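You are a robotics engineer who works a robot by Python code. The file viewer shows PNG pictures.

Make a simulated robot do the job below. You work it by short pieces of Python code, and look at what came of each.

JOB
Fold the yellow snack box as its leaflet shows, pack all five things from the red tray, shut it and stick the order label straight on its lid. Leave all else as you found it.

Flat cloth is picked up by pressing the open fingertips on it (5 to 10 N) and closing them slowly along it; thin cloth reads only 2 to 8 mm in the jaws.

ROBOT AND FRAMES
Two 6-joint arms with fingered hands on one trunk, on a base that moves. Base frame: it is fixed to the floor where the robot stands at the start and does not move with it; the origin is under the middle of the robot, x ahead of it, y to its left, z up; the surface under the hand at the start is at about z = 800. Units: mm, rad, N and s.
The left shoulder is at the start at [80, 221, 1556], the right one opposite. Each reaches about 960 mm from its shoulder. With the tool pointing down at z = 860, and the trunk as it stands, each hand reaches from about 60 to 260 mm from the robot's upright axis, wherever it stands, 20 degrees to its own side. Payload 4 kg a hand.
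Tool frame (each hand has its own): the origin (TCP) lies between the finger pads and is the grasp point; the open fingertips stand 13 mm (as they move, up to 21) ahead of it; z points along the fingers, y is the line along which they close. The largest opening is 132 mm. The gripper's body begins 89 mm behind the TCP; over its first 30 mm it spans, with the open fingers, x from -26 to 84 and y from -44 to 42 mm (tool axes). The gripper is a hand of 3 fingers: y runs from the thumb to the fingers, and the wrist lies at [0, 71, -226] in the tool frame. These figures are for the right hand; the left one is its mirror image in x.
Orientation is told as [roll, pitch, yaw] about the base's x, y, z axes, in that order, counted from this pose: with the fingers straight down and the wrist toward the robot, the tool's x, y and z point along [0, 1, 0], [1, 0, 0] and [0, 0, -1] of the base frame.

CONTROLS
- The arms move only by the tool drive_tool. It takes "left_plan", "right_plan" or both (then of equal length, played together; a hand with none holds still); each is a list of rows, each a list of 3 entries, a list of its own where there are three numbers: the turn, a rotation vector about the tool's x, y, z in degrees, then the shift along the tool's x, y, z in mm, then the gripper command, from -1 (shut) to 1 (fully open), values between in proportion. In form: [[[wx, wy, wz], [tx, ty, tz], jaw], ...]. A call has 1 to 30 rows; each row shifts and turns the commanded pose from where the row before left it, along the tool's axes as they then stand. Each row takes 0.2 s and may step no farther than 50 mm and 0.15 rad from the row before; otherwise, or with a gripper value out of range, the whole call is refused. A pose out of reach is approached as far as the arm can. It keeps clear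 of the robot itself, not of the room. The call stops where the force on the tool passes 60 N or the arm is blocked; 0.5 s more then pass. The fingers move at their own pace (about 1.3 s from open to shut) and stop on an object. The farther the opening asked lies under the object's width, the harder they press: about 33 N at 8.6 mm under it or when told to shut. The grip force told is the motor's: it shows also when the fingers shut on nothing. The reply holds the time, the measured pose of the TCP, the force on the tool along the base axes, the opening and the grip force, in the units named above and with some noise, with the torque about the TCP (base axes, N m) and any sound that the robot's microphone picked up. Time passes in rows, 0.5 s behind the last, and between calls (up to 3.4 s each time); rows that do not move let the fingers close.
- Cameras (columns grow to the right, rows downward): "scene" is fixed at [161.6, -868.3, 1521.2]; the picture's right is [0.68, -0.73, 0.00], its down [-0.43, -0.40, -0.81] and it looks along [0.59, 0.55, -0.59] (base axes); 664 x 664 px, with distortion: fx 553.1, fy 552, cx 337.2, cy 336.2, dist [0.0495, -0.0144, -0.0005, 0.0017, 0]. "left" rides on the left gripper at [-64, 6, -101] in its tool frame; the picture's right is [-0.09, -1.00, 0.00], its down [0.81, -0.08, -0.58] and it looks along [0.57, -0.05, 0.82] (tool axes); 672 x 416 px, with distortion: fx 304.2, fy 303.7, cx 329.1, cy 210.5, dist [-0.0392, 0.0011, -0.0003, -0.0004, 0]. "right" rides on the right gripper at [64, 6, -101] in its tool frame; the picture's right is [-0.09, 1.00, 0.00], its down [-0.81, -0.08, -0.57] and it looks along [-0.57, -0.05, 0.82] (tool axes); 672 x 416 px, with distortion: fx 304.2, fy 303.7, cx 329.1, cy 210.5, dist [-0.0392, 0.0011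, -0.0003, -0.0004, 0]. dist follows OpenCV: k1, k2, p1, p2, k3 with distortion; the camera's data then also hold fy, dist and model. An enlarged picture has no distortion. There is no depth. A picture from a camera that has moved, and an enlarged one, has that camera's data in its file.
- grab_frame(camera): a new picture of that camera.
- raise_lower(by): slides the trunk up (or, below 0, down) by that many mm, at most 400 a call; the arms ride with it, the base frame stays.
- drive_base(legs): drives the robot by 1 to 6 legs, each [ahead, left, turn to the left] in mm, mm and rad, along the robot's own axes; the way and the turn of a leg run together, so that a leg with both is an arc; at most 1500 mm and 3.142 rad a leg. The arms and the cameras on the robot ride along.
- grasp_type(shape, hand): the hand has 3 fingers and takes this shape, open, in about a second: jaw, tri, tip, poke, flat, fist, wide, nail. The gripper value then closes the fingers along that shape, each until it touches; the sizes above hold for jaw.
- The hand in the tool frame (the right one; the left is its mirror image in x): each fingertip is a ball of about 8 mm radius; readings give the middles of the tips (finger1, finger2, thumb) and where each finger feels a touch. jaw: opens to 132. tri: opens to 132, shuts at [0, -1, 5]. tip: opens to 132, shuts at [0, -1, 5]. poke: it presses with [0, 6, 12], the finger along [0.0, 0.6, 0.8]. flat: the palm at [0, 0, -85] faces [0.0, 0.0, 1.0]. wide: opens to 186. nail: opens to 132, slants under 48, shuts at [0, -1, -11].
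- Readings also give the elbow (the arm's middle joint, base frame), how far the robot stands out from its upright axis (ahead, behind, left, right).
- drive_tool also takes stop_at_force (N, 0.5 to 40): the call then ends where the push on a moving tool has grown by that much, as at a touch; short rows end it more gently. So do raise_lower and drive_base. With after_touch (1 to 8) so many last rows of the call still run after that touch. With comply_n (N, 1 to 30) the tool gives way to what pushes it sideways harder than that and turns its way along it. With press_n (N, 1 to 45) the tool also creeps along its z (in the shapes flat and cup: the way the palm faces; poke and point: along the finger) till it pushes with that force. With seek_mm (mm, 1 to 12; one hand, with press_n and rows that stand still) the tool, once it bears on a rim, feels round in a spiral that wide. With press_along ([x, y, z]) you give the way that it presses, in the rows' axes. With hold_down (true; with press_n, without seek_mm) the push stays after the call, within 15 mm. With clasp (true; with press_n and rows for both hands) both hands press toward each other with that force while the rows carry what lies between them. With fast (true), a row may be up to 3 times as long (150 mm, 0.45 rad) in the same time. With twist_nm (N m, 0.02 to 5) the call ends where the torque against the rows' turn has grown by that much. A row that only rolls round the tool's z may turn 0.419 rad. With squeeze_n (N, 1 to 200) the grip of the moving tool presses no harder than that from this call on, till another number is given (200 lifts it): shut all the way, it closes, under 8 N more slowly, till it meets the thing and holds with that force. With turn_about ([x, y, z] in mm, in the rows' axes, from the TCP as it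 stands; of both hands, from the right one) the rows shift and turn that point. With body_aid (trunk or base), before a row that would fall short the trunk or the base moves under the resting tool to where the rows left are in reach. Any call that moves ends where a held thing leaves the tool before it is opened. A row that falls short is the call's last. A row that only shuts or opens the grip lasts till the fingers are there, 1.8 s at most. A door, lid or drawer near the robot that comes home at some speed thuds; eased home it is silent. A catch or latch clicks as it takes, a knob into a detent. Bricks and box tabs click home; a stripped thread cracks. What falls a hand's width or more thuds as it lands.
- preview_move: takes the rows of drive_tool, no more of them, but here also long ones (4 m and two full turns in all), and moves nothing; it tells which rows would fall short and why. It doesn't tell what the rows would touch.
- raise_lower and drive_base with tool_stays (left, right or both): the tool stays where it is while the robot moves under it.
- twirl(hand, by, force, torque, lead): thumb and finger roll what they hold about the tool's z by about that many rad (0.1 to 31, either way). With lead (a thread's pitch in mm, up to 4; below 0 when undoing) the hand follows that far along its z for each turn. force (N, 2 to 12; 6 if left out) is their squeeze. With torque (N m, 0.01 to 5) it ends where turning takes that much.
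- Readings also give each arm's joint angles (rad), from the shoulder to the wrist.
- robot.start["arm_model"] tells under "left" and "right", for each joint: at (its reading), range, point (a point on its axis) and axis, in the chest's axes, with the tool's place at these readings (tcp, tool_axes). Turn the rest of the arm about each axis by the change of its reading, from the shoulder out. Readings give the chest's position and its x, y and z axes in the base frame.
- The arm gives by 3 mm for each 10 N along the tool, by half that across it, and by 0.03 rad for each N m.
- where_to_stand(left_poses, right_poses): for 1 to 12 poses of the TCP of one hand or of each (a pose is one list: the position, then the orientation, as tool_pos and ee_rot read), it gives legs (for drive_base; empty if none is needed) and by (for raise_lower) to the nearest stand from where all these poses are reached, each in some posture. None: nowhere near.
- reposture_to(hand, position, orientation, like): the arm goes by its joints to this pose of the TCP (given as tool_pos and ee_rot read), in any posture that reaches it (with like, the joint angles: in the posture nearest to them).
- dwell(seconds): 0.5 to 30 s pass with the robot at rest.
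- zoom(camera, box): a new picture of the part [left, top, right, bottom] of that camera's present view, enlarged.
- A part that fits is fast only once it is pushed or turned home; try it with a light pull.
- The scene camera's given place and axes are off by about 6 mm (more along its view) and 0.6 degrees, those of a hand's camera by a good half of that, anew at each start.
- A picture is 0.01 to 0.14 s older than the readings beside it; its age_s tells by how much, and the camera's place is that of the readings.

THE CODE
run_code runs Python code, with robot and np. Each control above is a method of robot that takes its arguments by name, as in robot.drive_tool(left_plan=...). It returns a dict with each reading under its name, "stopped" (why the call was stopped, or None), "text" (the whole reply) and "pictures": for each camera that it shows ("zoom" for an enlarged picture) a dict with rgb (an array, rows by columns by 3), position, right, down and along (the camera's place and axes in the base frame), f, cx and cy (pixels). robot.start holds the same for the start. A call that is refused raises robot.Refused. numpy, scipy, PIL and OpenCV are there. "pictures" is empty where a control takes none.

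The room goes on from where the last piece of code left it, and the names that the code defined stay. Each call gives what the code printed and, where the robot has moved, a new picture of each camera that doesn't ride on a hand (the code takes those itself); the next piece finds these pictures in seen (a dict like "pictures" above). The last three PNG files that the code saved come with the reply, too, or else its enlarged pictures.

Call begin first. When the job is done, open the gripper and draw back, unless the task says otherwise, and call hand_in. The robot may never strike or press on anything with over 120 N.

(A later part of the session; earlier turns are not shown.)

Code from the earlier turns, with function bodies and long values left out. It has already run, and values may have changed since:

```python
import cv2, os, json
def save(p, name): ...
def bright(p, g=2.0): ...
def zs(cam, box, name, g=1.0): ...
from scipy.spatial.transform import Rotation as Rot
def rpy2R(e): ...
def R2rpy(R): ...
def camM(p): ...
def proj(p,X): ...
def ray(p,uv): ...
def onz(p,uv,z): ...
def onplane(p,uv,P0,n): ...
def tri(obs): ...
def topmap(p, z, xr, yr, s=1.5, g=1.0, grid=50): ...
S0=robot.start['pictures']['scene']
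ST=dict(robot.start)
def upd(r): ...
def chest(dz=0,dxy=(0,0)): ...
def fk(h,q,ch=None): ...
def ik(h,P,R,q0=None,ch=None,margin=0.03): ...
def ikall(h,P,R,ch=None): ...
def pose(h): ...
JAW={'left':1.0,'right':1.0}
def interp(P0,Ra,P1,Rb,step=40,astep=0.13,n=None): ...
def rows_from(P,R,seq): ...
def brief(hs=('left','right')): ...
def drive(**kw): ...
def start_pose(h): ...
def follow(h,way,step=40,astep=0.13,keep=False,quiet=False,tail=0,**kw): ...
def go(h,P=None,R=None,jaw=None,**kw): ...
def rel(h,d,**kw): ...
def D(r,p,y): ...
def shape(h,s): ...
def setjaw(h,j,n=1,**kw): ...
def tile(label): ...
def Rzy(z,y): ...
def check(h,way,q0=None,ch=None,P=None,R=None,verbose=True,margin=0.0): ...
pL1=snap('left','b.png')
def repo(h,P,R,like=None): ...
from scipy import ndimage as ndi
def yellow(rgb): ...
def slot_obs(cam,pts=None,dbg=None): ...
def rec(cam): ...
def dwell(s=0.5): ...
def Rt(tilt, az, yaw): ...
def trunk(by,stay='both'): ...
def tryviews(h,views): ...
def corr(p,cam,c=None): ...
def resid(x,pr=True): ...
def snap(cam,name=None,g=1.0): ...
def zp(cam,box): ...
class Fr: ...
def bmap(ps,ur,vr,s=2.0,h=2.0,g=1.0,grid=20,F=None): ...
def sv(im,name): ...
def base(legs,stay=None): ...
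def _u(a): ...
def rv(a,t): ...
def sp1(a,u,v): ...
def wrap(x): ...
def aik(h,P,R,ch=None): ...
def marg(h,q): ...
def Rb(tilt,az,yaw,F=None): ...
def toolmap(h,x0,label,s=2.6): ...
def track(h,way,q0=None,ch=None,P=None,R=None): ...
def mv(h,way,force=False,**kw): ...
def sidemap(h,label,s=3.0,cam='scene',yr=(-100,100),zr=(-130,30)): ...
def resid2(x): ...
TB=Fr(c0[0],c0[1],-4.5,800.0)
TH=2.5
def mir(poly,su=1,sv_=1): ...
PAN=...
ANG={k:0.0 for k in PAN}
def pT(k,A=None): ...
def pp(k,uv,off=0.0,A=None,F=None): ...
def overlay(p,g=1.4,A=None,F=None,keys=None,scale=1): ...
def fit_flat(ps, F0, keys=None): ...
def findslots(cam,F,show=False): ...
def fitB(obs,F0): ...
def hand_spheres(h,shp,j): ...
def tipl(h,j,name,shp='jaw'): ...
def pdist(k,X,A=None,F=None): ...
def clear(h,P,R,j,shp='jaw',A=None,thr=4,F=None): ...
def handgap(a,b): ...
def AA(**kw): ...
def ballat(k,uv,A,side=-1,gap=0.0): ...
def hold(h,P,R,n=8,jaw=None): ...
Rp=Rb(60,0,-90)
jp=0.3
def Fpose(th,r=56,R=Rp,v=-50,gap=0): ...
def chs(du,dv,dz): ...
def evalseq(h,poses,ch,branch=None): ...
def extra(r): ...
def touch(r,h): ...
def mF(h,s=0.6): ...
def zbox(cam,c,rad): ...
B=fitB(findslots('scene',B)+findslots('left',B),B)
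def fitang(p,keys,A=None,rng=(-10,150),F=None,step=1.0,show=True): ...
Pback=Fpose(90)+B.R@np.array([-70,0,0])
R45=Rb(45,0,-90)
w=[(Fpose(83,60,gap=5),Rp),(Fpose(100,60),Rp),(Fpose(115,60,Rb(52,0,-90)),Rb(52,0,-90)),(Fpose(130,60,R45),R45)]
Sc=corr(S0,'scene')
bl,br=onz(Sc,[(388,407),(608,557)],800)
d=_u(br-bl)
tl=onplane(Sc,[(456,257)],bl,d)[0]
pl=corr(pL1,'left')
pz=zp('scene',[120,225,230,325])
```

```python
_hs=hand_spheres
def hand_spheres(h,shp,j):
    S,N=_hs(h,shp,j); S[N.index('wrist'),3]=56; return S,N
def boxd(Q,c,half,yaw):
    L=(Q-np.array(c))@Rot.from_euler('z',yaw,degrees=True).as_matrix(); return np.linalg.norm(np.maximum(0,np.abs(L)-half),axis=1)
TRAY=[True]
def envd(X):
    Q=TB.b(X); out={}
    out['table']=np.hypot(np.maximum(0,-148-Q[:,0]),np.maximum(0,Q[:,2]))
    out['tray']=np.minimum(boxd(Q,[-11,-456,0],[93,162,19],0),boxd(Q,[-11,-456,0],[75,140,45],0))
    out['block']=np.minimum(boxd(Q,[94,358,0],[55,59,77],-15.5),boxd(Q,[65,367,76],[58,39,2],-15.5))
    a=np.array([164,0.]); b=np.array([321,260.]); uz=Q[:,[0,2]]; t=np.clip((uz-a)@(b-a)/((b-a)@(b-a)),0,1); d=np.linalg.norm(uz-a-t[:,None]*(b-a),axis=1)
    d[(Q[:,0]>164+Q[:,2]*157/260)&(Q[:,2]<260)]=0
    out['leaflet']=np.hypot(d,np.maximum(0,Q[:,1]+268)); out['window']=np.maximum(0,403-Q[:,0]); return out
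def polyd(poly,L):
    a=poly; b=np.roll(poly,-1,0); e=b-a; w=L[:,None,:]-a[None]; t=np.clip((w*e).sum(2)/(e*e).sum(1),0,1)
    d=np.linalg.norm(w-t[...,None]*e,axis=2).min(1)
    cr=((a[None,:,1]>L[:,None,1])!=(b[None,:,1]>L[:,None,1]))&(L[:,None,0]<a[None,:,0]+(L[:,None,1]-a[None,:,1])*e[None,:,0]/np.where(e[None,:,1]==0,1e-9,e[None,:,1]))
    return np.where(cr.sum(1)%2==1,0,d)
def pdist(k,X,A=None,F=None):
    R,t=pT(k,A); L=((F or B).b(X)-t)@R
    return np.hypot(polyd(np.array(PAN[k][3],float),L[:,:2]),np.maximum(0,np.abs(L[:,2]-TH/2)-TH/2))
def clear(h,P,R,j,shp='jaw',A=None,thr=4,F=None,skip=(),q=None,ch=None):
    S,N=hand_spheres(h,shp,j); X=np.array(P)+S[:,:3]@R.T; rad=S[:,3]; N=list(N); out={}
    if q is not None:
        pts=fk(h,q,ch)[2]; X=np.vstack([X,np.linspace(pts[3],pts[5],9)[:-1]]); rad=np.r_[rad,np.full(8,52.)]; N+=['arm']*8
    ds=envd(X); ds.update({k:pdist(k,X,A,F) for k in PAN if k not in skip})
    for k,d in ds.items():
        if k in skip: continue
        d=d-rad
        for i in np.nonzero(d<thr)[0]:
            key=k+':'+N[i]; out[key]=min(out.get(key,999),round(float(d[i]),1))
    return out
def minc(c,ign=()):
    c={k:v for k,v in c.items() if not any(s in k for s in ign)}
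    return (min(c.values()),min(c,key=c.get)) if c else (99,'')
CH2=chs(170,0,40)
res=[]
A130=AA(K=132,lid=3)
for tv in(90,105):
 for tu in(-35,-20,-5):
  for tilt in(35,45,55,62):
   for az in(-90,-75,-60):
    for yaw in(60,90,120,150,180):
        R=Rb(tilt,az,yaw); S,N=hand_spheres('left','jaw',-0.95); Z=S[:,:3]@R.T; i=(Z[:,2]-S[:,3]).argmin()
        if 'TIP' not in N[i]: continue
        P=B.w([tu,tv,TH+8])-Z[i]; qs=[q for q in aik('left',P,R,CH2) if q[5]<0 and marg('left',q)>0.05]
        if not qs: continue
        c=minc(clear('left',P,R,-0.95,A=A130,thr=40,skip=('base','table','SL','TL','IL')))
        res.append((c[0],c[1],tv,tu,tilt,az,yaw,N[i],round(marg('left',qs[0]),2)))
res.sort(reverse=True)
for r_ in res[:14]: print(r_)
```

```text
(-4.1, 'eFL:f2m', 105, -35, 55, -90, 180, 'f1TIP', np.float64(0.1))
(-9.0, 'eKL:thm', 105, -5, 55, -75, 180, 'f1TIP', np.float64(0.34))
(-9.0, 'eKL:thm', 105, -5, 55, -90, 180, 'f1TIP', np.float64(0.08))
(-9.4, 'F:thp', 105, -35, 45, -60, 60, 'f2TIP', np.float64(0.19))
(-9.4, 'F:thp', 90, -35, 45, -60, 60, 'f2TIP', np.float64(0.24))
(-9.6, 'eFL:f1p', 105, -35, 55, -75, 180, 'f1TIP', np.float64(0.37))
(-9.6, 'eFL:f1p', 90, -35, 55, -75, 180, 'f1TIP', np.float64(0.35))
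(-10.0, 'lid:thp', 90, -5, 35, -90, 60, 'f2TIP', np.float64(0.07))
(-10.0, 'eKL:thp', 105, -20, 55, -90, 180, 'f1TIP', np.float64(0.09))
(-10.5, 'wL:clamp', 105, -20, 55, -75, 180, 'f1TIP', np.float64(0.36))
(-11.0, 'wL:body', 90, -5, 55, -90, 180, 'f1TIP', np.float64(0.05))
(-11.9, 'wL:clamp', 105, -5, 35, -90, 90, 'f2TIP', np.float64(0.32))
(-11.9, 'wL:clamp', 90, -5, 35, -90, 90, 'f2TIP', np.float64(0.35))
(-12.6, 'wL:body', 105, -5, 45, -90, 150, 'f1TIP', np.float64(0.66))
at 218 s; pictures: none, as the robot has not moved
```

```python
def pnormal(k,A=None): return B.R@pT(k,A)[0][:,2]
def contactP(h,R,j,shp,k,uv,A,side=-1,names=('f1TIP','f2TIP','thTIP'),gap=0):
    S,N=hand_spheres(h,shp,j); n=pnormal(k,A)*(-side); idx=[N.index(a) for a in names]; Z=S[idx,:3]@R.T; i=(Z@n).argmax()
    return ballat(k,uv,A,side,gap)-Z[i],names[i]
res=[]
for shp,j,names in(('flat',1,('f1TIP','f2TIP')),):
 for tilt in(45,55,65,75):
  for az in(95,110,125,140):
   for yaw in(-135,-120,-105,-90,-75,-60,-45):
    R=Rb(tilt,az,yaw); worst=(99,''); mm=9; ok=True
    for th in(40,65,90,110,130):
        A=AA(K=th,lid=8); P,nm=contactP('right',R,j,shp,'lid',(175,-88),A,names=names)
        qs=[q for q in aik('right',P,R,CH2) if q[5]<0]
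        if not qs: ok=False;break
        mm=min(mm,marg('right',qs[0]))
        if mm<0.05: ok=False;break
        c=minc(clear('right',P,R,j,shp,A,thr=30,q=qs[0],ch=CH2),ign=('TIP','f1d','f2d')); worst=min(worst,(c[0],c[1]+str(th)))
    if ok: res.append((worst,shp,tilt,az,yaw,round(mm,2)))
res.sort(reverse=True)
for r_ in res[:14]: print(r_)
```

```text
((-10.0, 'wR:f2p65'), 'flat', 55, 95, -120, np.float64(0.28))
((-10.0, 'wR:f2p65'), 'flat', 55, 95, -135, np.float64(0.44))
((-10.0, 'wR:f1p40'), 'flat', 45, 110, -120, np.float64(0.19))
((-10.0, 'wR:f1p40'), 'flat', 45, 110, -135, np.float64(0.4))
((-12.5, 'wR:body65'), 'flat', 45, 95, -135, np.float64(0.64))
((-12.8, 'wR:body65'), 'flat', 45, 95, -75, np.float64(0.07))
((-13.4, 'wR:body65'), 'flat', 45, 95, -90, np.float64(0.22))
((-13.6, 'wR:body65'), 'flat', 45, 95, -120, np.float64(0.52))
((-13.9, 'wR:body65'), 'flat', 45, 95, -105, np.float64(0.38))
at 218 s; pictures: none, as the robot has not moved
```

```python
def Rhook(lean,pitch,sg=-1):
    # fingers on the outer side (sg=-1: right side), hand leaned outward by lean, then turned about the v axis by pitch (fingers toward +u)
    return B.R@rv([0,-1,0],np.radians(pitch))@rv([-sg,0,0],np.radians(lean))@D(0,0,90*sg)
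tn=tipl('right',0,'ff','nail')
print(B.R.T@Rhook(30,0)[:,2],B.R.T@Rhook(30,60)[:,2])
def hookpose(th,lid,w,pitch,lean=30,vv=-152):
    A=AA(K=th,lid=lid,wR=w); R=Rhook(lean,pitch); P,nm=contactP('right',R,0,'nail','wR',(236,vv),A,names=('f1TIP','f2TIP')); return P,R,A
plan=[(2,1,5,0),(15,9,9,15),(40,20,18,45),(70,15,13,60),(100,13,12,75),(130,14,11,100)]
for du,dv,dz in((170,0,40),(170,-60,40),(170,0,0),(130,-60,0),(200,-60,40)):
    ch=chs(du,dv,dz); R=Rhook(10,0); seq=[(B.w([236,-185,9])-R@tn,R)]+[hookpose(*a)[:2] for a in plan]
    a=evalseq('right',seq,ch,'A'); b=evalseq('left',[pose('left')]*2,ch,'A'); c=evalseq('left',[(B.w([30,228,15]),Rb(0,0,140))]*2,ch,'A')
    print(du,dv,dz,'R %.2f %.2f'%a[:2],'L %.2f %.2f'%(b[0],c[0]))
ch=chs(170,-60,40)
for a in plan:
    P,R,A=hookpose(*a); q=[q for q in aik('right',P,R,ch) if q[5]<0][0]
    print(a,B.b(P),np.round(q,2),clear('right',P,R,0,'nail',A,thr=5,q=q,ch=ch),handgap((*pose('left'),.7),(P,R,0,'nail')))
```

```text
[ 0.    0.5  -0.87] [ 0.75  0.5  -0.43]
170 0 40 R -9.00 9.00 L 0.58 0.72
170 -60 40 R -9.00 9.00 L 0.49 0.68
170 0 0 R -9.00 9.00 L 0.49 0.65
130 -60 0 R -9.00 9.00 L 0.41 0.61
200 -60 40 R -9.00 9.00 L 0.49 0.66
Traceback (most recent call last):
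  File "code35", line 16, in <module>
    P,R,A=hookpose(*a); q=[q for q in aik('right',P,R,ch) if q[5]<0][0]
                          ~~~~~~~~~~~~~~~~~~~~~~~~~~~~~~~~~~~~~~~~~~^^^
IndexError: list index out of range
at 218 s; pictures: none, as the robot has not moved
```

```python
for du,dv,dz in((200,0,-60),(200,-60,-60),(240,-60,0),(240,-60,-60),(240,-100,-40),(280,-60,0)):
    ch=chs(du,dv,dz); R=Rhook(10,0); seq=[(B.w([236,-185,9])-R@tn,R)]+[hookpose(*a)[:2] for a in plan]
    a=evalseq('right',seq,ch,'A'); b=evalseq('left',[pose('left')]*2,ch,'A'); c=evalseq('left',[(B.w([30,228,15]),Rb(0,0,140))]*2,ch,'A')
    print(du,dv,dz,'R %.2f %.2f'%a[:2],'L %.2f %.2f'%(b[0],c[0]))
ch=chs(240,-60,-30)
for a in plan:
    P,R,A=hookpose(*a); q=[q for q in aik('right',P,R,ch) if q[5]<0][0]
    print(a,B.b(P),np.round(q,2),clear('right',P,R,0,'nail',A,thr=5,q=q,ch=ch),handgap((*pose('left'),.7),(P,R,0,'nail')))
rel('left',[0,0,150],quiet=True)
mv('left',[(B.w([-10,60,200]),Rb(25,180,90))])
snap('left','a.png',1.3)
```

```text
200 0 -60 R 0.28 0.18 L 0.35 0.47
200 -60 -60 R 0.31 0.17 L 0.27 0.41
240 -60 0 R 0.40 0.17 L 0.42 0.54
240 -60 -60 R 0.23 0.13 L 0.27 0.39
240 -100 -40 R 0.28 0.14 L 0.25 0.38
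280 -60 0 R 0.34 0.13 L 0.44 0.46
(2, 1, 5, 0) [ 248.1  -120.53    9.68] [ 0.02  0.58  0.    0.9   1.22 -1.58  1.48] {'table:f1m': -3.5, 'table:f1d': -6.0, 'table:f1TIP': -4.7, 'table:f2m': -3.5, 'table:f2d': -6.0, 'table:f2TIP': -4.7, 'leaflet:wrist': -4.3, 'wR:f1m': 4.8, 'wR:f1d': 1.8, 'wR:f1TIP': 1.3, 'wR:f2m': 4.1, 'wR:f2d': 0.5, 'wR:f2TIP': -0.0} (np.float64(173.3), 'cam', 'thm')
(15, 9, 9, 15) [ 236.52 -120.78   63.75] [ 0.02  0.39  0.    1.35  1.23 -1.58  1.47] {'wR:f1d': 4.5, 'wR:f1TIP': 3.7, 'wR:f2d': 0.8, 'wR:f2TIP': -0.0} (np.float64(141.7), 'cam', 'thm')
(40, 20, 18, 45) [ 173.65 -120.49  140.52] [ 0.04  0.05  0.    1.91  1.27 -1.49  1.18] {'wR:f2d': 1.3, 'wR:f2TIP': 0.0} (np.float64(86.6), 'cam', 'thm')
(70, 15, 13, 60) [ 106.26 -120.79  171.32] [ 0.06 -0.2   0.    2.16  1.32 -1.43  0.93] {'wR:f2d': 1.0, 'wR:f2TIP': -0.0} (np.float64(64.4), 'body', 'thm')
(100, 13, 12, 75) [  23.96 -120.81  167.06] [ 0.1  -0.5   0.    2.26  1.44 -1.37  0.46] {'wR:f2d': 0.9, 'wR:f2TIP': -0.0} (np.float64(51.3), 'body', 'thd')
(130, 14, 11, 100) [ -51.64 -120.81  119.5 ] [ 0.17 -0.67  0.    1.99  1.66 -1.44 -0.42] {'wR:f2d': 0.8, 'wR:f2TIP': 0.0} (np.float64(78.5), 'body', 'thTIP')
Traceback (most recent call last):
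  File "code36", line 11, in <module>
    mv('left',[(B.w([-10,60,200]),Rb(25,180,90))])
    ~~^^^^^^^^^^^^^^^^^^^^^^^^^^^^^^^^^^^^^^^^^^^^
  File "code19", line 16, in mv
    raise RuntimeError('path not ok: margin %.2f dq %.2f %s'%(mm,mdq,np.round(qs,2)))
RuntimeError: path not ok: margin 0.01 dq 0.06 [[-0.14  0.85  0.    1.01  0.85 -1.99  2.21]]
at 219 s; pictures: scene
```

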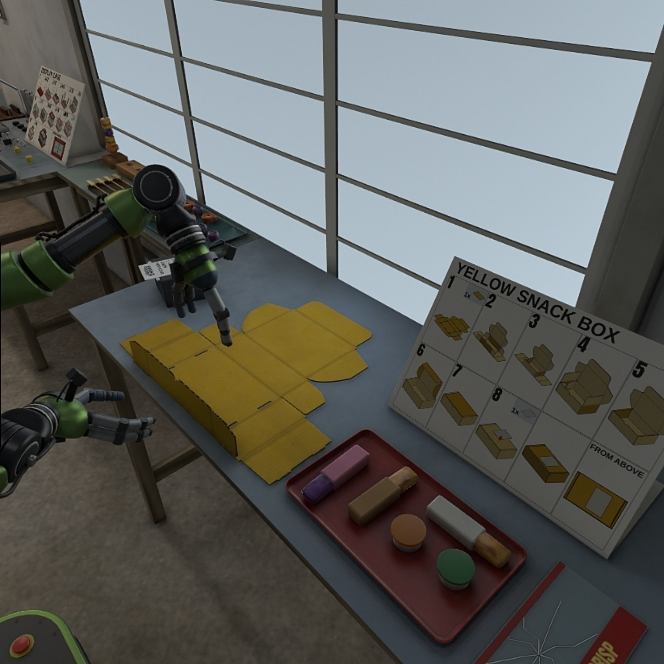

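```python
mv('left',[(B.w([-10,60,170]),Rb(12,180,90))])
pa=snap('left','a.png',1.5)
mv('left',[(B.w([-10,-40,170]),Rb(12,180,90))])
pb=snap('left','b.png',1.5); print(ST['stands out'],ST['robot x, y, heading'])
```

```text
L [588.8 -65.  966.6] [12.1  0.3 86.5] F [-0.1 -0.5 -0.1] w 112.3 g 0.0 q [-0.15  0.68  0.    1.3   0.78 -1.92  2.12]
  L [ 578.8 -166.4  972.3] [12.  -0.1 86.6] F [ 0.9  0.  -0.5] w 112.4 g 0.0 q [-0.32  0.75  0.    1.18  0.74 -1.78  2.2 ]
[735.0, 290.0, 311.0, 353.0] [-41.4, -74.0, -0.077]
at 221 s; pictures: scene, a.png, b.png
```

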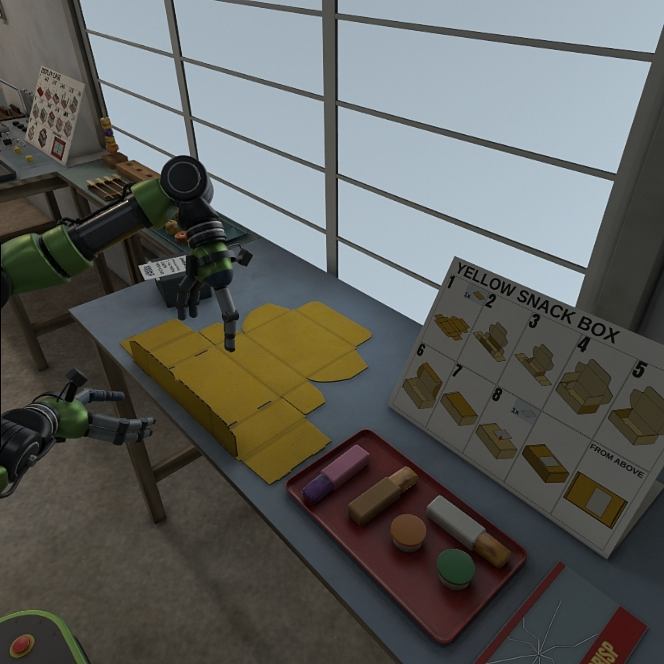

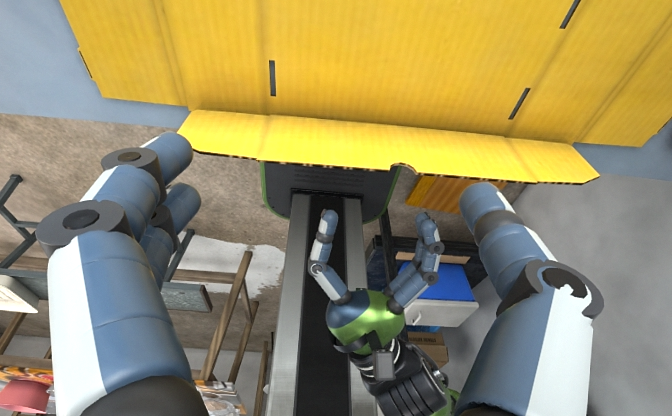

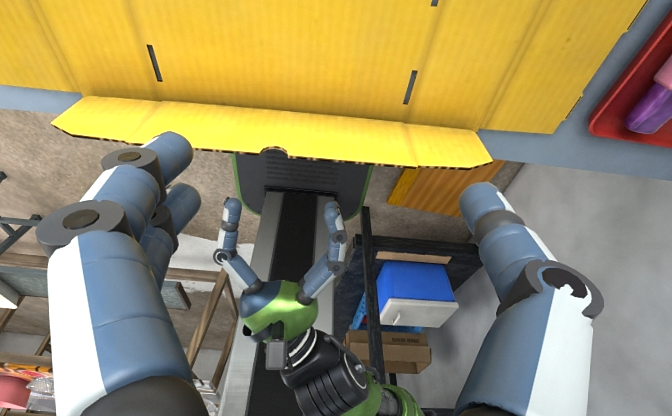

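```python
mv('left',[(B.w([0,30,170]),Rb(0,0,90))],quiet=True)
mv('right',[(B.w([-170,-120,170]),Rb(45,0,-90)),(B.w([20,-230,190]),Rb(25,0,-90))],quiet=True)
base([[240,-50,0]],stay='both'); trunk(-20)
B=fitB(findslots('scene',B)+findslots('left',B)+findslots('right',B),B)
hold('left',B.w([5,0,15]),Rb(0,0,90),n=24,jaw=0.7)
shape('right','nail'); setjaw('right',-0.3)
Rn=Rhook(8,0); Pn=B.w([236,-186,9.5])-Rn@tn
print(clear('right',Pn,Rn,0,'nail',thr=25))
mv('right',[(Pn+[0,0,80],Rn),(Pn+[0,0,12],None)]); dwell()
sv(overlay(snap('right'),1.1,scale=1.5),'a.png')
```

```text
base [200.8, -142.5, -0.084] chest [201.9, -142.8, 1358.3] None
  ! left hand out of reach, approached as far as the arm can: row 1
chest [202.4, -143.3, 1355.1]
n 8 Fr(595.6,-126.6,-3.49) in table frame [-45.41  -0.1 ] res 1.7
  STOP stopped in row 6 (left hand): the force on the tool changed by as much as was asked; the commanded pose now lies on the row's line, as far along as the tool got
  L [ 601.2 -128.3  816. ] [-0.2 -0.4 87. ] F [-1.6  0.2 23.2] w 111.8 g 0.0 q [-0.32 -0.12  0.    1.98  0.64 -1.58  2.02]
{'table:f1m': 12.2, 'table:f1d': 2.6, 'table:f1TIP': 1.5, 'table:f2m': 12.2, 'table:f2d': 2.6, 'table:f2TIP': 1.5, 'table:thd': 14.9, 'table:thTIP': 11.9, 'lid:thd': 17.5, 'lid:thTIP': 16.6, 'wR:f1d': 15.3, 'wR:f1TIP': 11.8, 'wR:f2d': 15.3, 'wR:f2TIP': 11.8, 'wR:thd': 12.4, 'wR:thTIP': 9.4}
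  R [ 821.3 -294.5  814.7] [  0.3   8.1 -93.4] F [-0.3  0.6  0.2] w 46.2 g 0.1 q [-0.03  0.48  0.    1.16  0.84 -1.61  1.63]
at 243 s; pictures: scene, a.png
```

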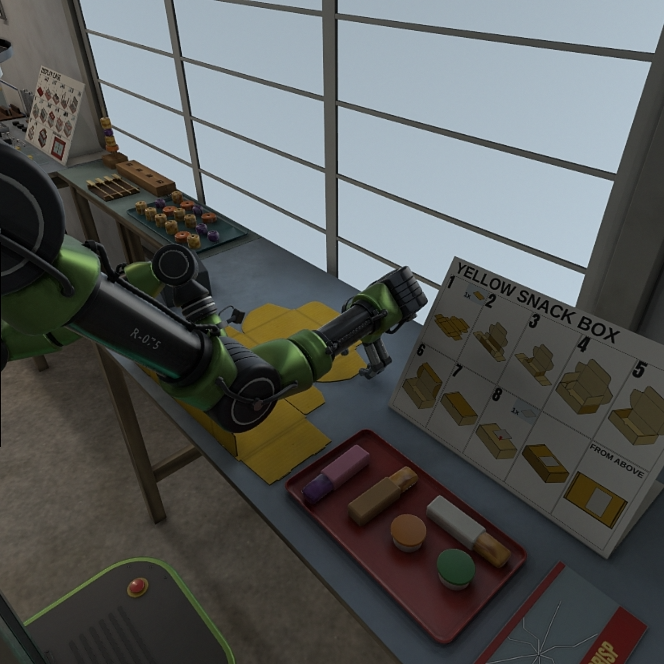

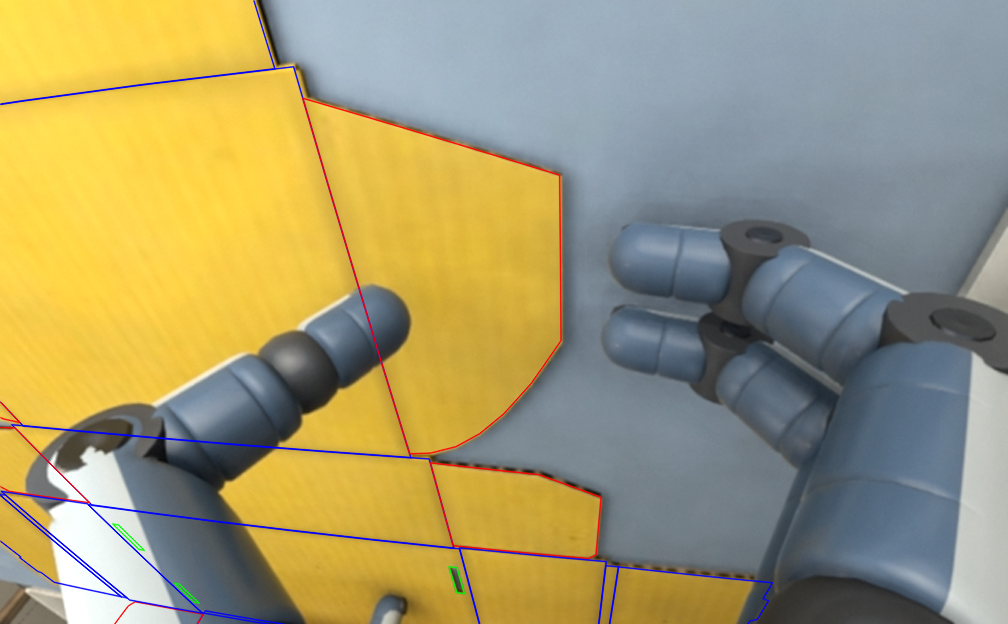

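```python
def down(h): return [float(a) for a in pose(h)[1].T@np.array([0,0,-1.])]
def tips(h):
    P,R=pose(h); return B.b(P+np.array(ST[h+'_fingertips'])@R.T)
r=rel('right',[0,0,-18],step=2,stop_at_force=1.5); print(touch(r,'right'),tips('right'))
setjaw('right',JAW['right'],n=4,press_n=3,press_along=down('right'))
for i in range(4):
    r=rel('right',B.R@np.array([0,5 if i else 7,0]),step=2,press_n=3,press_along=down('right'),tail=2,quiet=True)
    print(B.R.T@np.array(ST['right_force']),tips('right')[:2].round(1).tolist(),touch(r,'right'))
    if (B.R.T@np.array(ST['right_force']))[1]<-5: break
sv(bright(zp('right',[300,90,560,260]),1.2),'a.png')
```

```text
STOP stopped in row 9 (right hand): the force on the tool changed by as much as was asked; the commanded pose now lies on the row's line, as far along as the tool got
  R [ 822.3 -294.9  801.4] [  0.3   8.  -93.4] F [-0.7  0.1  1. ] w 45.5 g 0.1 q [-0.03  0.49  0.    1.12  0.84 -1.58  1.6 ]
right_touch: [-, [-12.4, 30.9, -3.1], -] [[ 247.64 -186.34    8.27]
 [ 224.44 -186.02    8.09]
 [ 236.69 -124.37   17.79]]
[-0.22 -1.32  4.2 ] [[246.9, -180.7, 8.0], [223.4, -181.5, 7.6]] right_touch: [[10.6, 29.1, -2.7], [-12.0, 28.7, -3.8], -]
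[ 0.05 -0.8   3.5 ] [[245.8, -174.2, 7.5], [222.8, -174.1, 5.9]] right_touch: [-, [-12.8, 28.9, -2.0], -]
[-0.66 -5.65  3.5 ] [[248.9, -173.3, 9.2], [223.8, -172.2, 9.2]] right_touch: [[10.9, 27.7, -3.8], [-11.7, 28.3, -3.9], -]
at 251 s; pictures: scene, a.png
```

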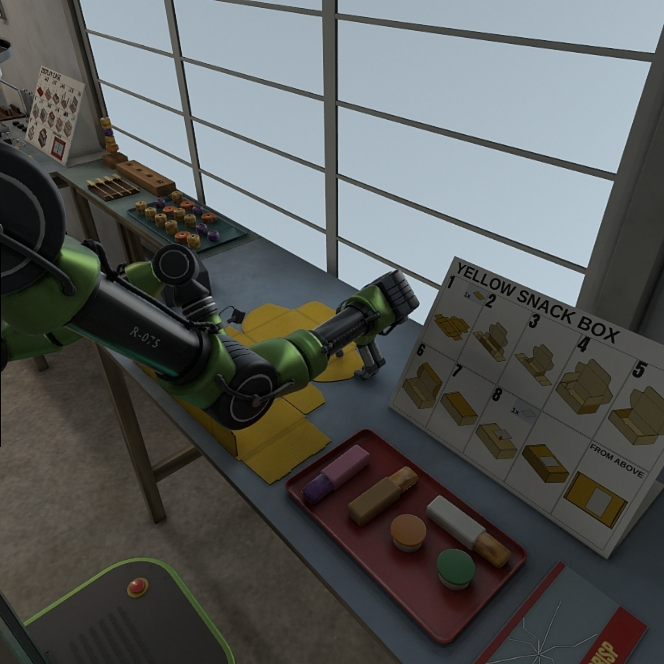

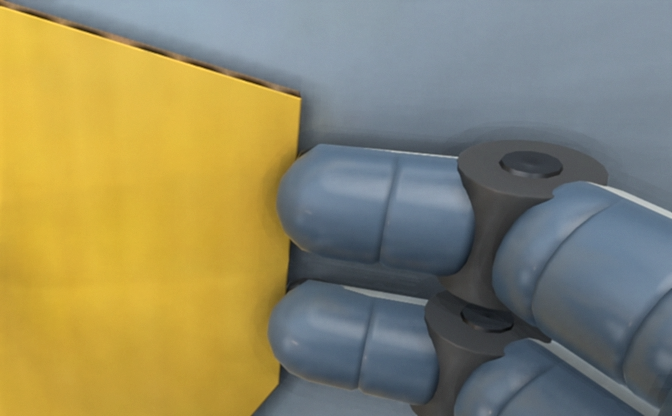

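```python
for i in range(3):
    r=rel('right',B.R@np.array([0,0.3,4]),step=1.2,tail=2,quiet=True)
    print(B.R.T@np.array(ST['right_force']),tips('right')[:2].round(1).tolist(),touch(r,'right'))
print(mF('right'))
sv(overlay(snap('right'),1.1,scale=1.5),'a.png')
sv(bright(zbox('scene',B.w([236,-160,10]),70),2),'b.png')
```

```text
[ 1.66 -5.91  0.6 ] [[248.3, -170.6, 12.5], [224.1, -171.5, 12.3]] right_touch: [[12.4, 27.1, -2.4], [-11.9, 26.6, -3.4], -]
[-0.25 -4.12 -0.5 ] [[248.6, -168.0, 13.8], [224.4, -168.1, 14.2]] right_touch: [[10.7, 26.9, -1.8], [-12.5, 27.3, -2.6], -]
[ 1.9  -3.29 -0.3 ] [[247.3, -168.3, 20.2], [223.2, -169.4, 20.4]] right_touch: [[11.2, 26.7, -3.2], [-10.2, 26.8, -3.2], -]
(array([ 0.54, -3.57, -0.15]), 'right_touch: [[10.6, 27.1, -2.5], [-9.7, 27.2, -3.4], -]')
at 257 s; pictures: scene, a.png, b.png
```

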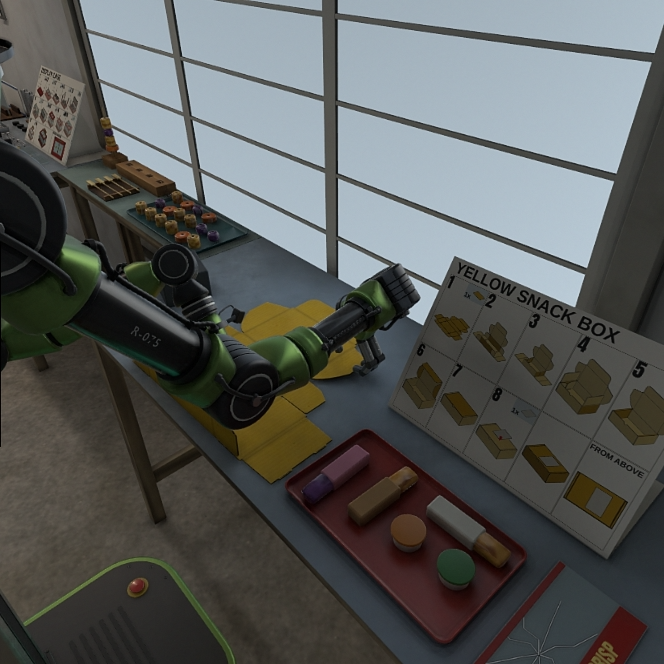

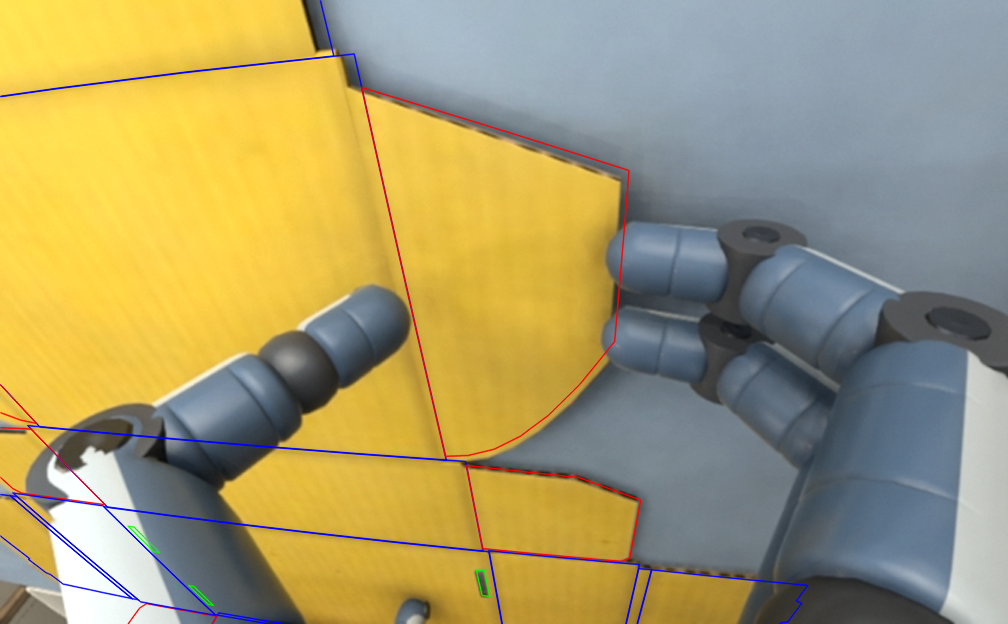

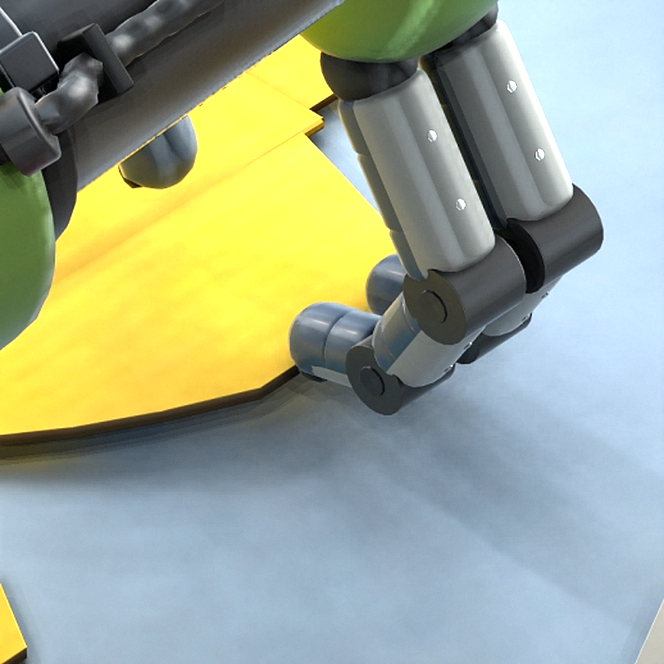

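```python
B=fitB(findslots('left',B)+findslots('right',B),B)
def about(P,R,c,ax,deg):
    M=rv(ax,np.radians(deg)); return c+M@(P-c),M@R
def tdir(h,d): return [float(a) for a in pose(h)[1].T@np.array(d,float)]
vhat=B.R[:,1]; hK=B.w([75,0,TH/2])
P,R=pose('right'); c=P+R@np.array([0,27,-2.5]); P,R=about(P,R,c,B.R[:,0],9)
print(B.R.T@R[:,2])
mv('right',[(P,R)],astep=0.03,press_n=3,press_along=tdir('right',vhat),quiet=True)
def phi():
    P,R=pose('right'); c=B.b(P+R@np.array([0,27,-2.5])); return np.degrees(np.arctan2(c[2]-1.25,c[0]-75)),np.hypot(c[2]-1.25,c[0]-75),c[1]
for i in range(3):
    P,R=pose('right'); w=[about(P,R,hK,-vhat,a) for a in np.arange(1,11.1,1.0)]
    r=mv('right',w,press_n=3,press_along=tdir('right',vhat),tail=2,quiet=True)
    print(np.round(phi(),1),B.R.T@np.array(ST['right_force']),touch(r,'right'))
sv(bright(snap('right'),1.1),'a.png')
sv(bright(zbox('scene',B.w([150,-60,50]),220),1.8),'b.png')
```

```text
n 3 Fr(596.1,-125.8,-3.24) in table frame [-45.05   0.72] res 2.1
[-0.    0.29 -0.96]
[  15.   160.7 -158.5] [ 0.42 -0.28  0.  ] 
[  26.4  160.4 -147.2] [ 0.36  0.72 -0.1 ] 
[  37.4  160.2 -138.5] [ 0.22 -0.29 -0.6 ]
at 268 s; pictures: scene, a.png, b.png
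```

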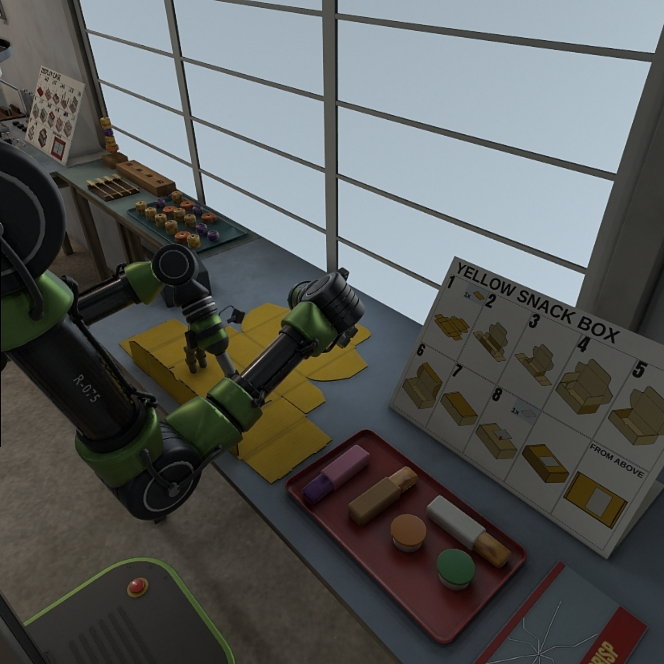

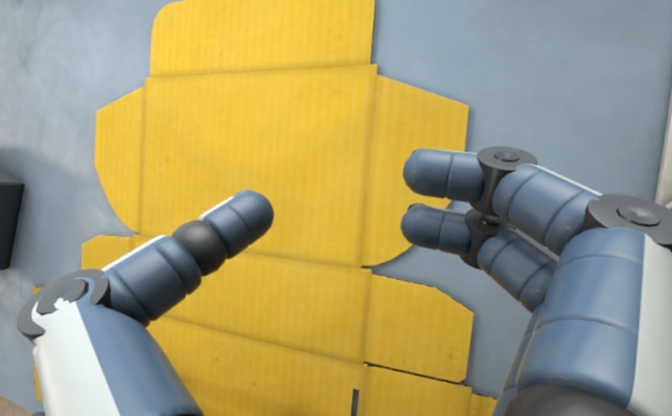

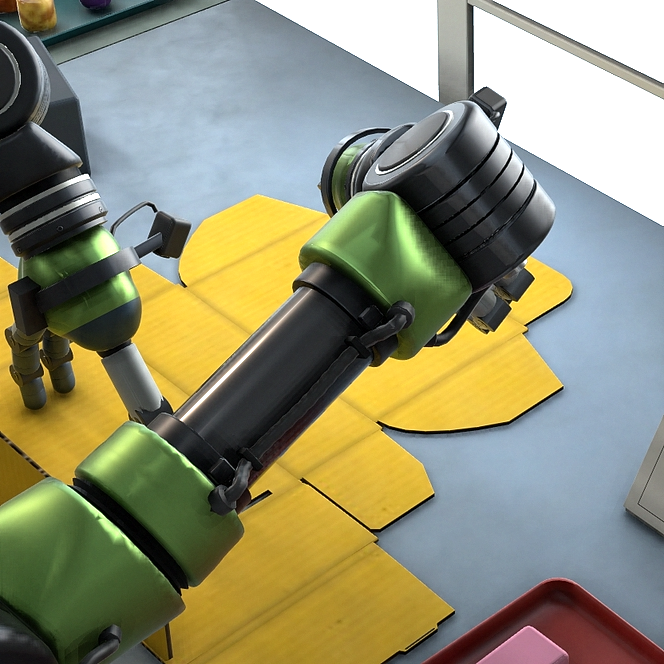

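```python
mv('right',[(B.w([170,-200,130]),Rhook(20,25))],quiet=True)
rel('left',[0,0,14],quiet=True)
B=fitB(findslots('left',B)+findslots('right',B),B)
Rs=TB.R@Rt(10,180,84.8); S,N=hand_spheres('left','jaw',0.7)
Z=S[:,:3]@Rs.T; mid=(Z[N.index('thTIP')]+Z[N.index('f2TIP')])/2
print(TB.R.T@Z[N.index('thTIP')],TB.R.T@Z[N.index('f2TIP')],TB.R.T@Z[N.index('f1TIP')])
P1=B.w([-58,0,17])-mid
print(clear('left',P1,Rs,0.7,thr=8))
ub=TB.b(B.o)[0]; du=-112-ub-7
mv('left',[(B.w([0,0,30]),Rs),(P1,None)],step=10,quiet=True)
rel('left',TB.R@np.array([du,0,0]),step=6)
o=TB.w([-112,0,0]); B=Fr(o[0],o[1],-4.5,800)
B=fitB(findslots('left',B)+findslots('right',B),B)
sv(overlay(snap('left'),1.1,scale=1.5),'a.png')
```

```text
n 4 Fr(595.8,-127.5,-2.80) in table frame [-45.16  -0.94] res 1.3
[ -6.47 -64.45  -2.92] [-6.95 64.54 -3.85] [16.59 62.36 -8.  ]
{'table:f1d': 7.7, 'table:f1TIP': 4.4, 'base:f1d': 5.2, 'base:f1TIP': 1.9, 'base:f2TIP': 6.0, 'base:thTIP': 7.0, 'F:thm': 7.2, 'F:thd': 5.6, 'F:thTIP': 5.2}
  L [ 469.2 -120.2  820.7] [10.   0.8 80.6] F [-0.4 -0.3  0.4] w 111.7 g 0.1 q [-0.43 -0.33  0.    2.17  0.72 -1.67  2.12]
n 3 Fr(529.5,-123.5,-4.77) in table frame [-111.57   -2.16] res 2.4
at 276 s; pictures: scene, a.png
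```

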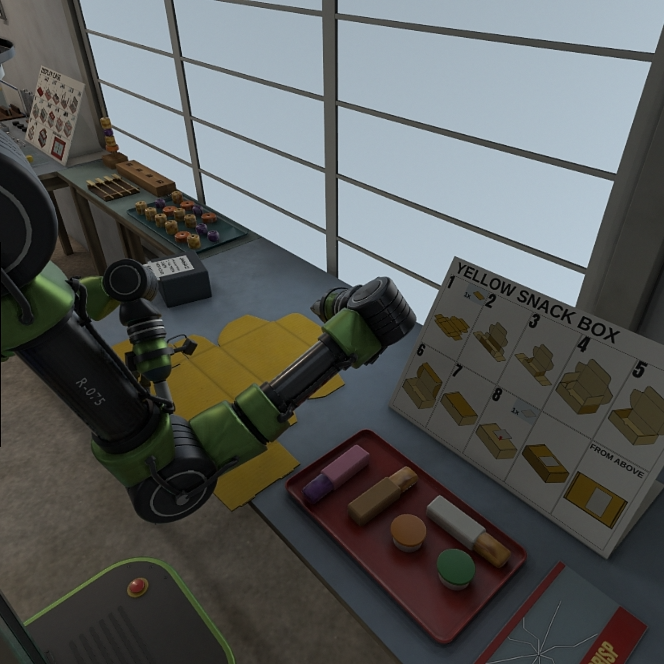

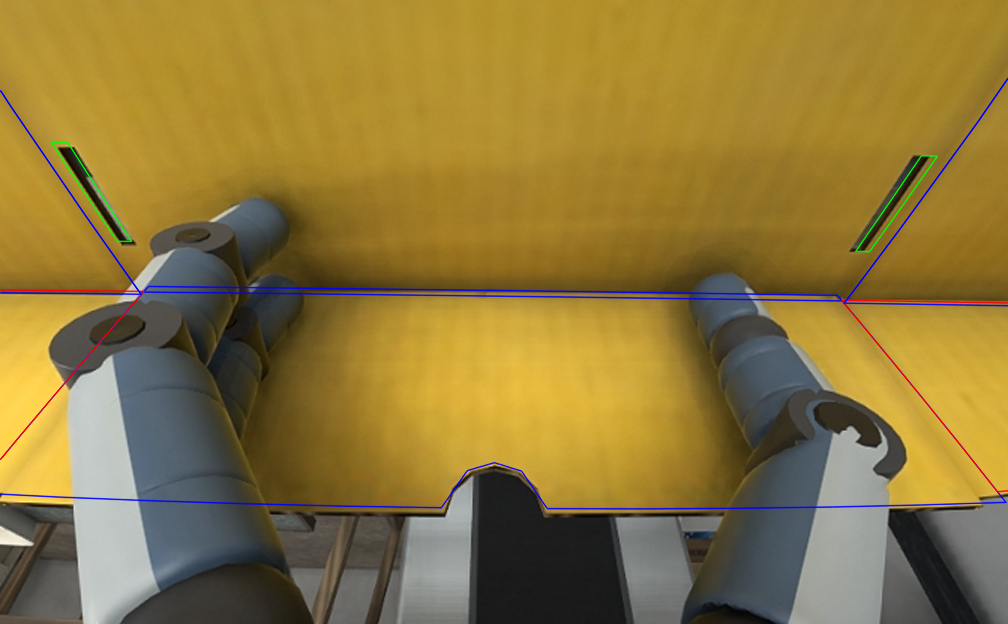

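```python
Rh=Rhook(30,5); Ph=B.w([236,-190,12])-Rh@tn
print(clear('right',Ph,Rh,0,'nail',thr=12))
mv('right',[(Ph+[0,0,50],Rh),(Ph,None)],step=15)
Rl=B.R@rv([1,0,0],np.radians(9))@Rt(8,180,90); tt=np.array(ST['left_fingertips'][2])
Pl=B.w([-62,-55,TH+8+5])-Rl@tt
print(clear('left',Pl,Rl,0.7,thr=12))
rel('left',B.R@np.array([6,0,6]),quiet=True)
mv('left',[(Pl+[0,0,5],Rl),(Pl,None)],quiet=True); dwell(); print(tips('left'))
r=rel('left',[0,0,-10],step=1,stop_at_force=2); print(tips('left'),touch(r,'left'))
rel('left',[0,0,-3],step=0.7,quiet=True); print(mF('left'),tips('left'))
sv(overlay(snap('right'),1.1,scale=1.5),'a.png')
sv(overlay(zbox('scene',B.w([200,-120,10]),130),1.8),'b.png')
```

```text
{'table:f1m': 6.3, 'table:f1d': 3.8, 'table:f1TIP': 5.0, 'table:f2m': 4.2, 'table:f2d': 1.7, 'table:f2TIP': 3.0}
  R [ 749.9 -301.   817.4] [  5.8  29.7 -91.8] F [-0.2  0.4  0.1] w 45.6 g 0.0 q [ 0.14  0.24  0.    1.38  1.23 -1.69  1.48]
{'base:thd': 8.6, 'base:thTIP': 5.6, 'F:f2m': -8.6, 'F:f2d': -8.0, 'F:f2TIP': -8.0, 'F:thp': 6.4, 'F:thm': 4.3, 'F:thd': 3.5, 'F:thTIP': 3.2}
[[-48.92  73.65  31.55]
 [-72.81  73.03  35.38]
 [-61.66 -55.05  13.98]]
  STOP stopped in row 6 (left hand): the force on the tool changed by as much as was asked; the commanded pose now lies on the row's line, as far along as the tool got
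  L [ 469.5 -107.9  827.1] [ 7.8 -9.2 85. ] F [-0.6  0.2 -0.1] w 111.6 g 0.0 q [-0.54 -0.33  0.    2.22  0.52 -1.67  2.28]
[[-49.48  75.61  29.69]
 [-73.38  75.    33.52]
 [-62.23 -53.1   12.24]] 
(array([-0.38,  0.65,  4.57]), 'left_touch: [-, -, [-4.9, -73.2, 12.1]]') [[-49.04  75.34  27.02]
 [-72.47  73.75  31.17]
 [-62.04 -53.52  10.88]]
at 284 s; pictures: scene, a.png, b.png
```

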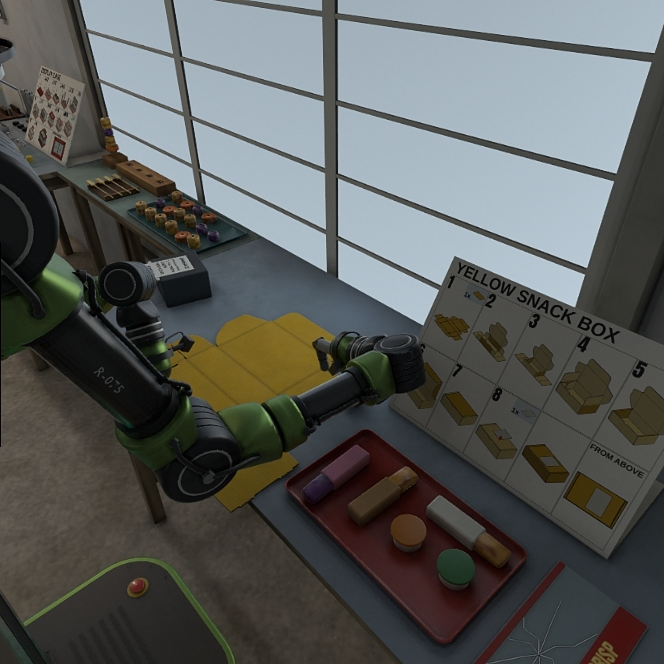

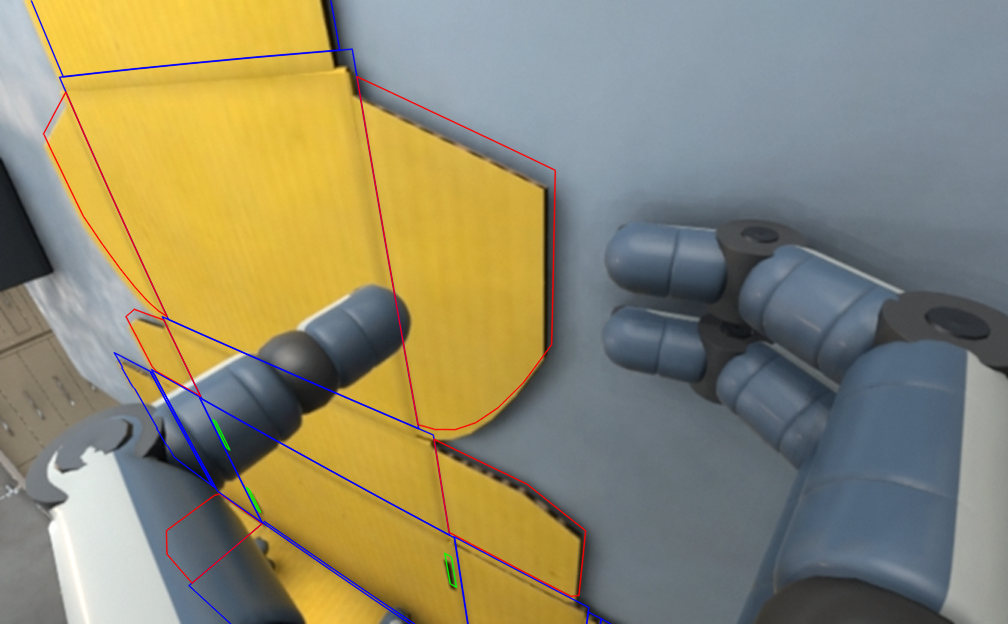

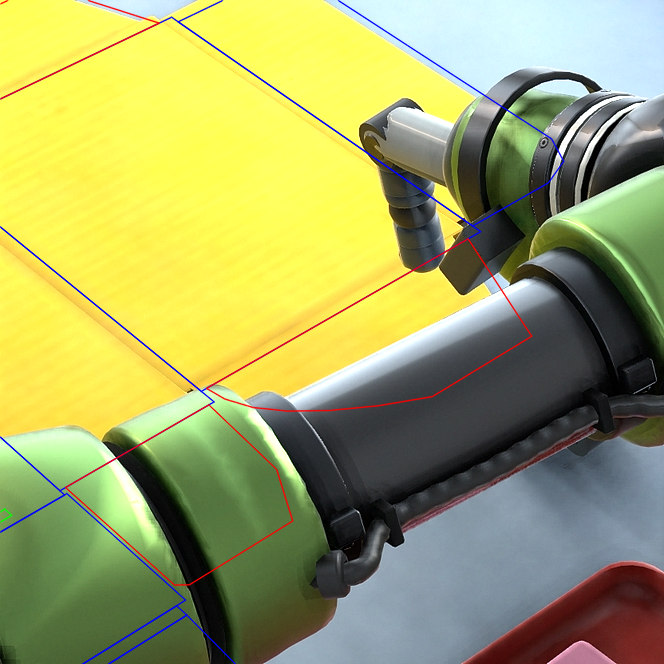

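```python
B=fitB(findslots('left',B)+findslots('right',B),B)
print(tips('left'))
rel('left',[0,0,-4],step=0.7,quiet=True); print(mF('left'),tips('left'))
sv(overlay(snap('right'),1.1,scale=1.5),'a.png')
sv(overlay(snap('left'),1.1,scale=1.5),'b.png')
```

```text
n 1 Fr(524.7,-123.5,-4.77) in table frame [-116.41   -2.56] res 0.0
[[-44.21  75.75  27.02]
 [-67.64  74.17  31.17]
 [-57.2  -53.1   10.88]]
(array([-1.76,  0.66,  7.76]), 'left_touch: [-, -, [-4.9, -73.2, 10.1]]') [[-44.73  75.38  23.56]
 [-68.18  73.89  27.68]
 [-58.   -53.58   8.55]]
at 287 s; pictures: scene, a.png, b.png
```

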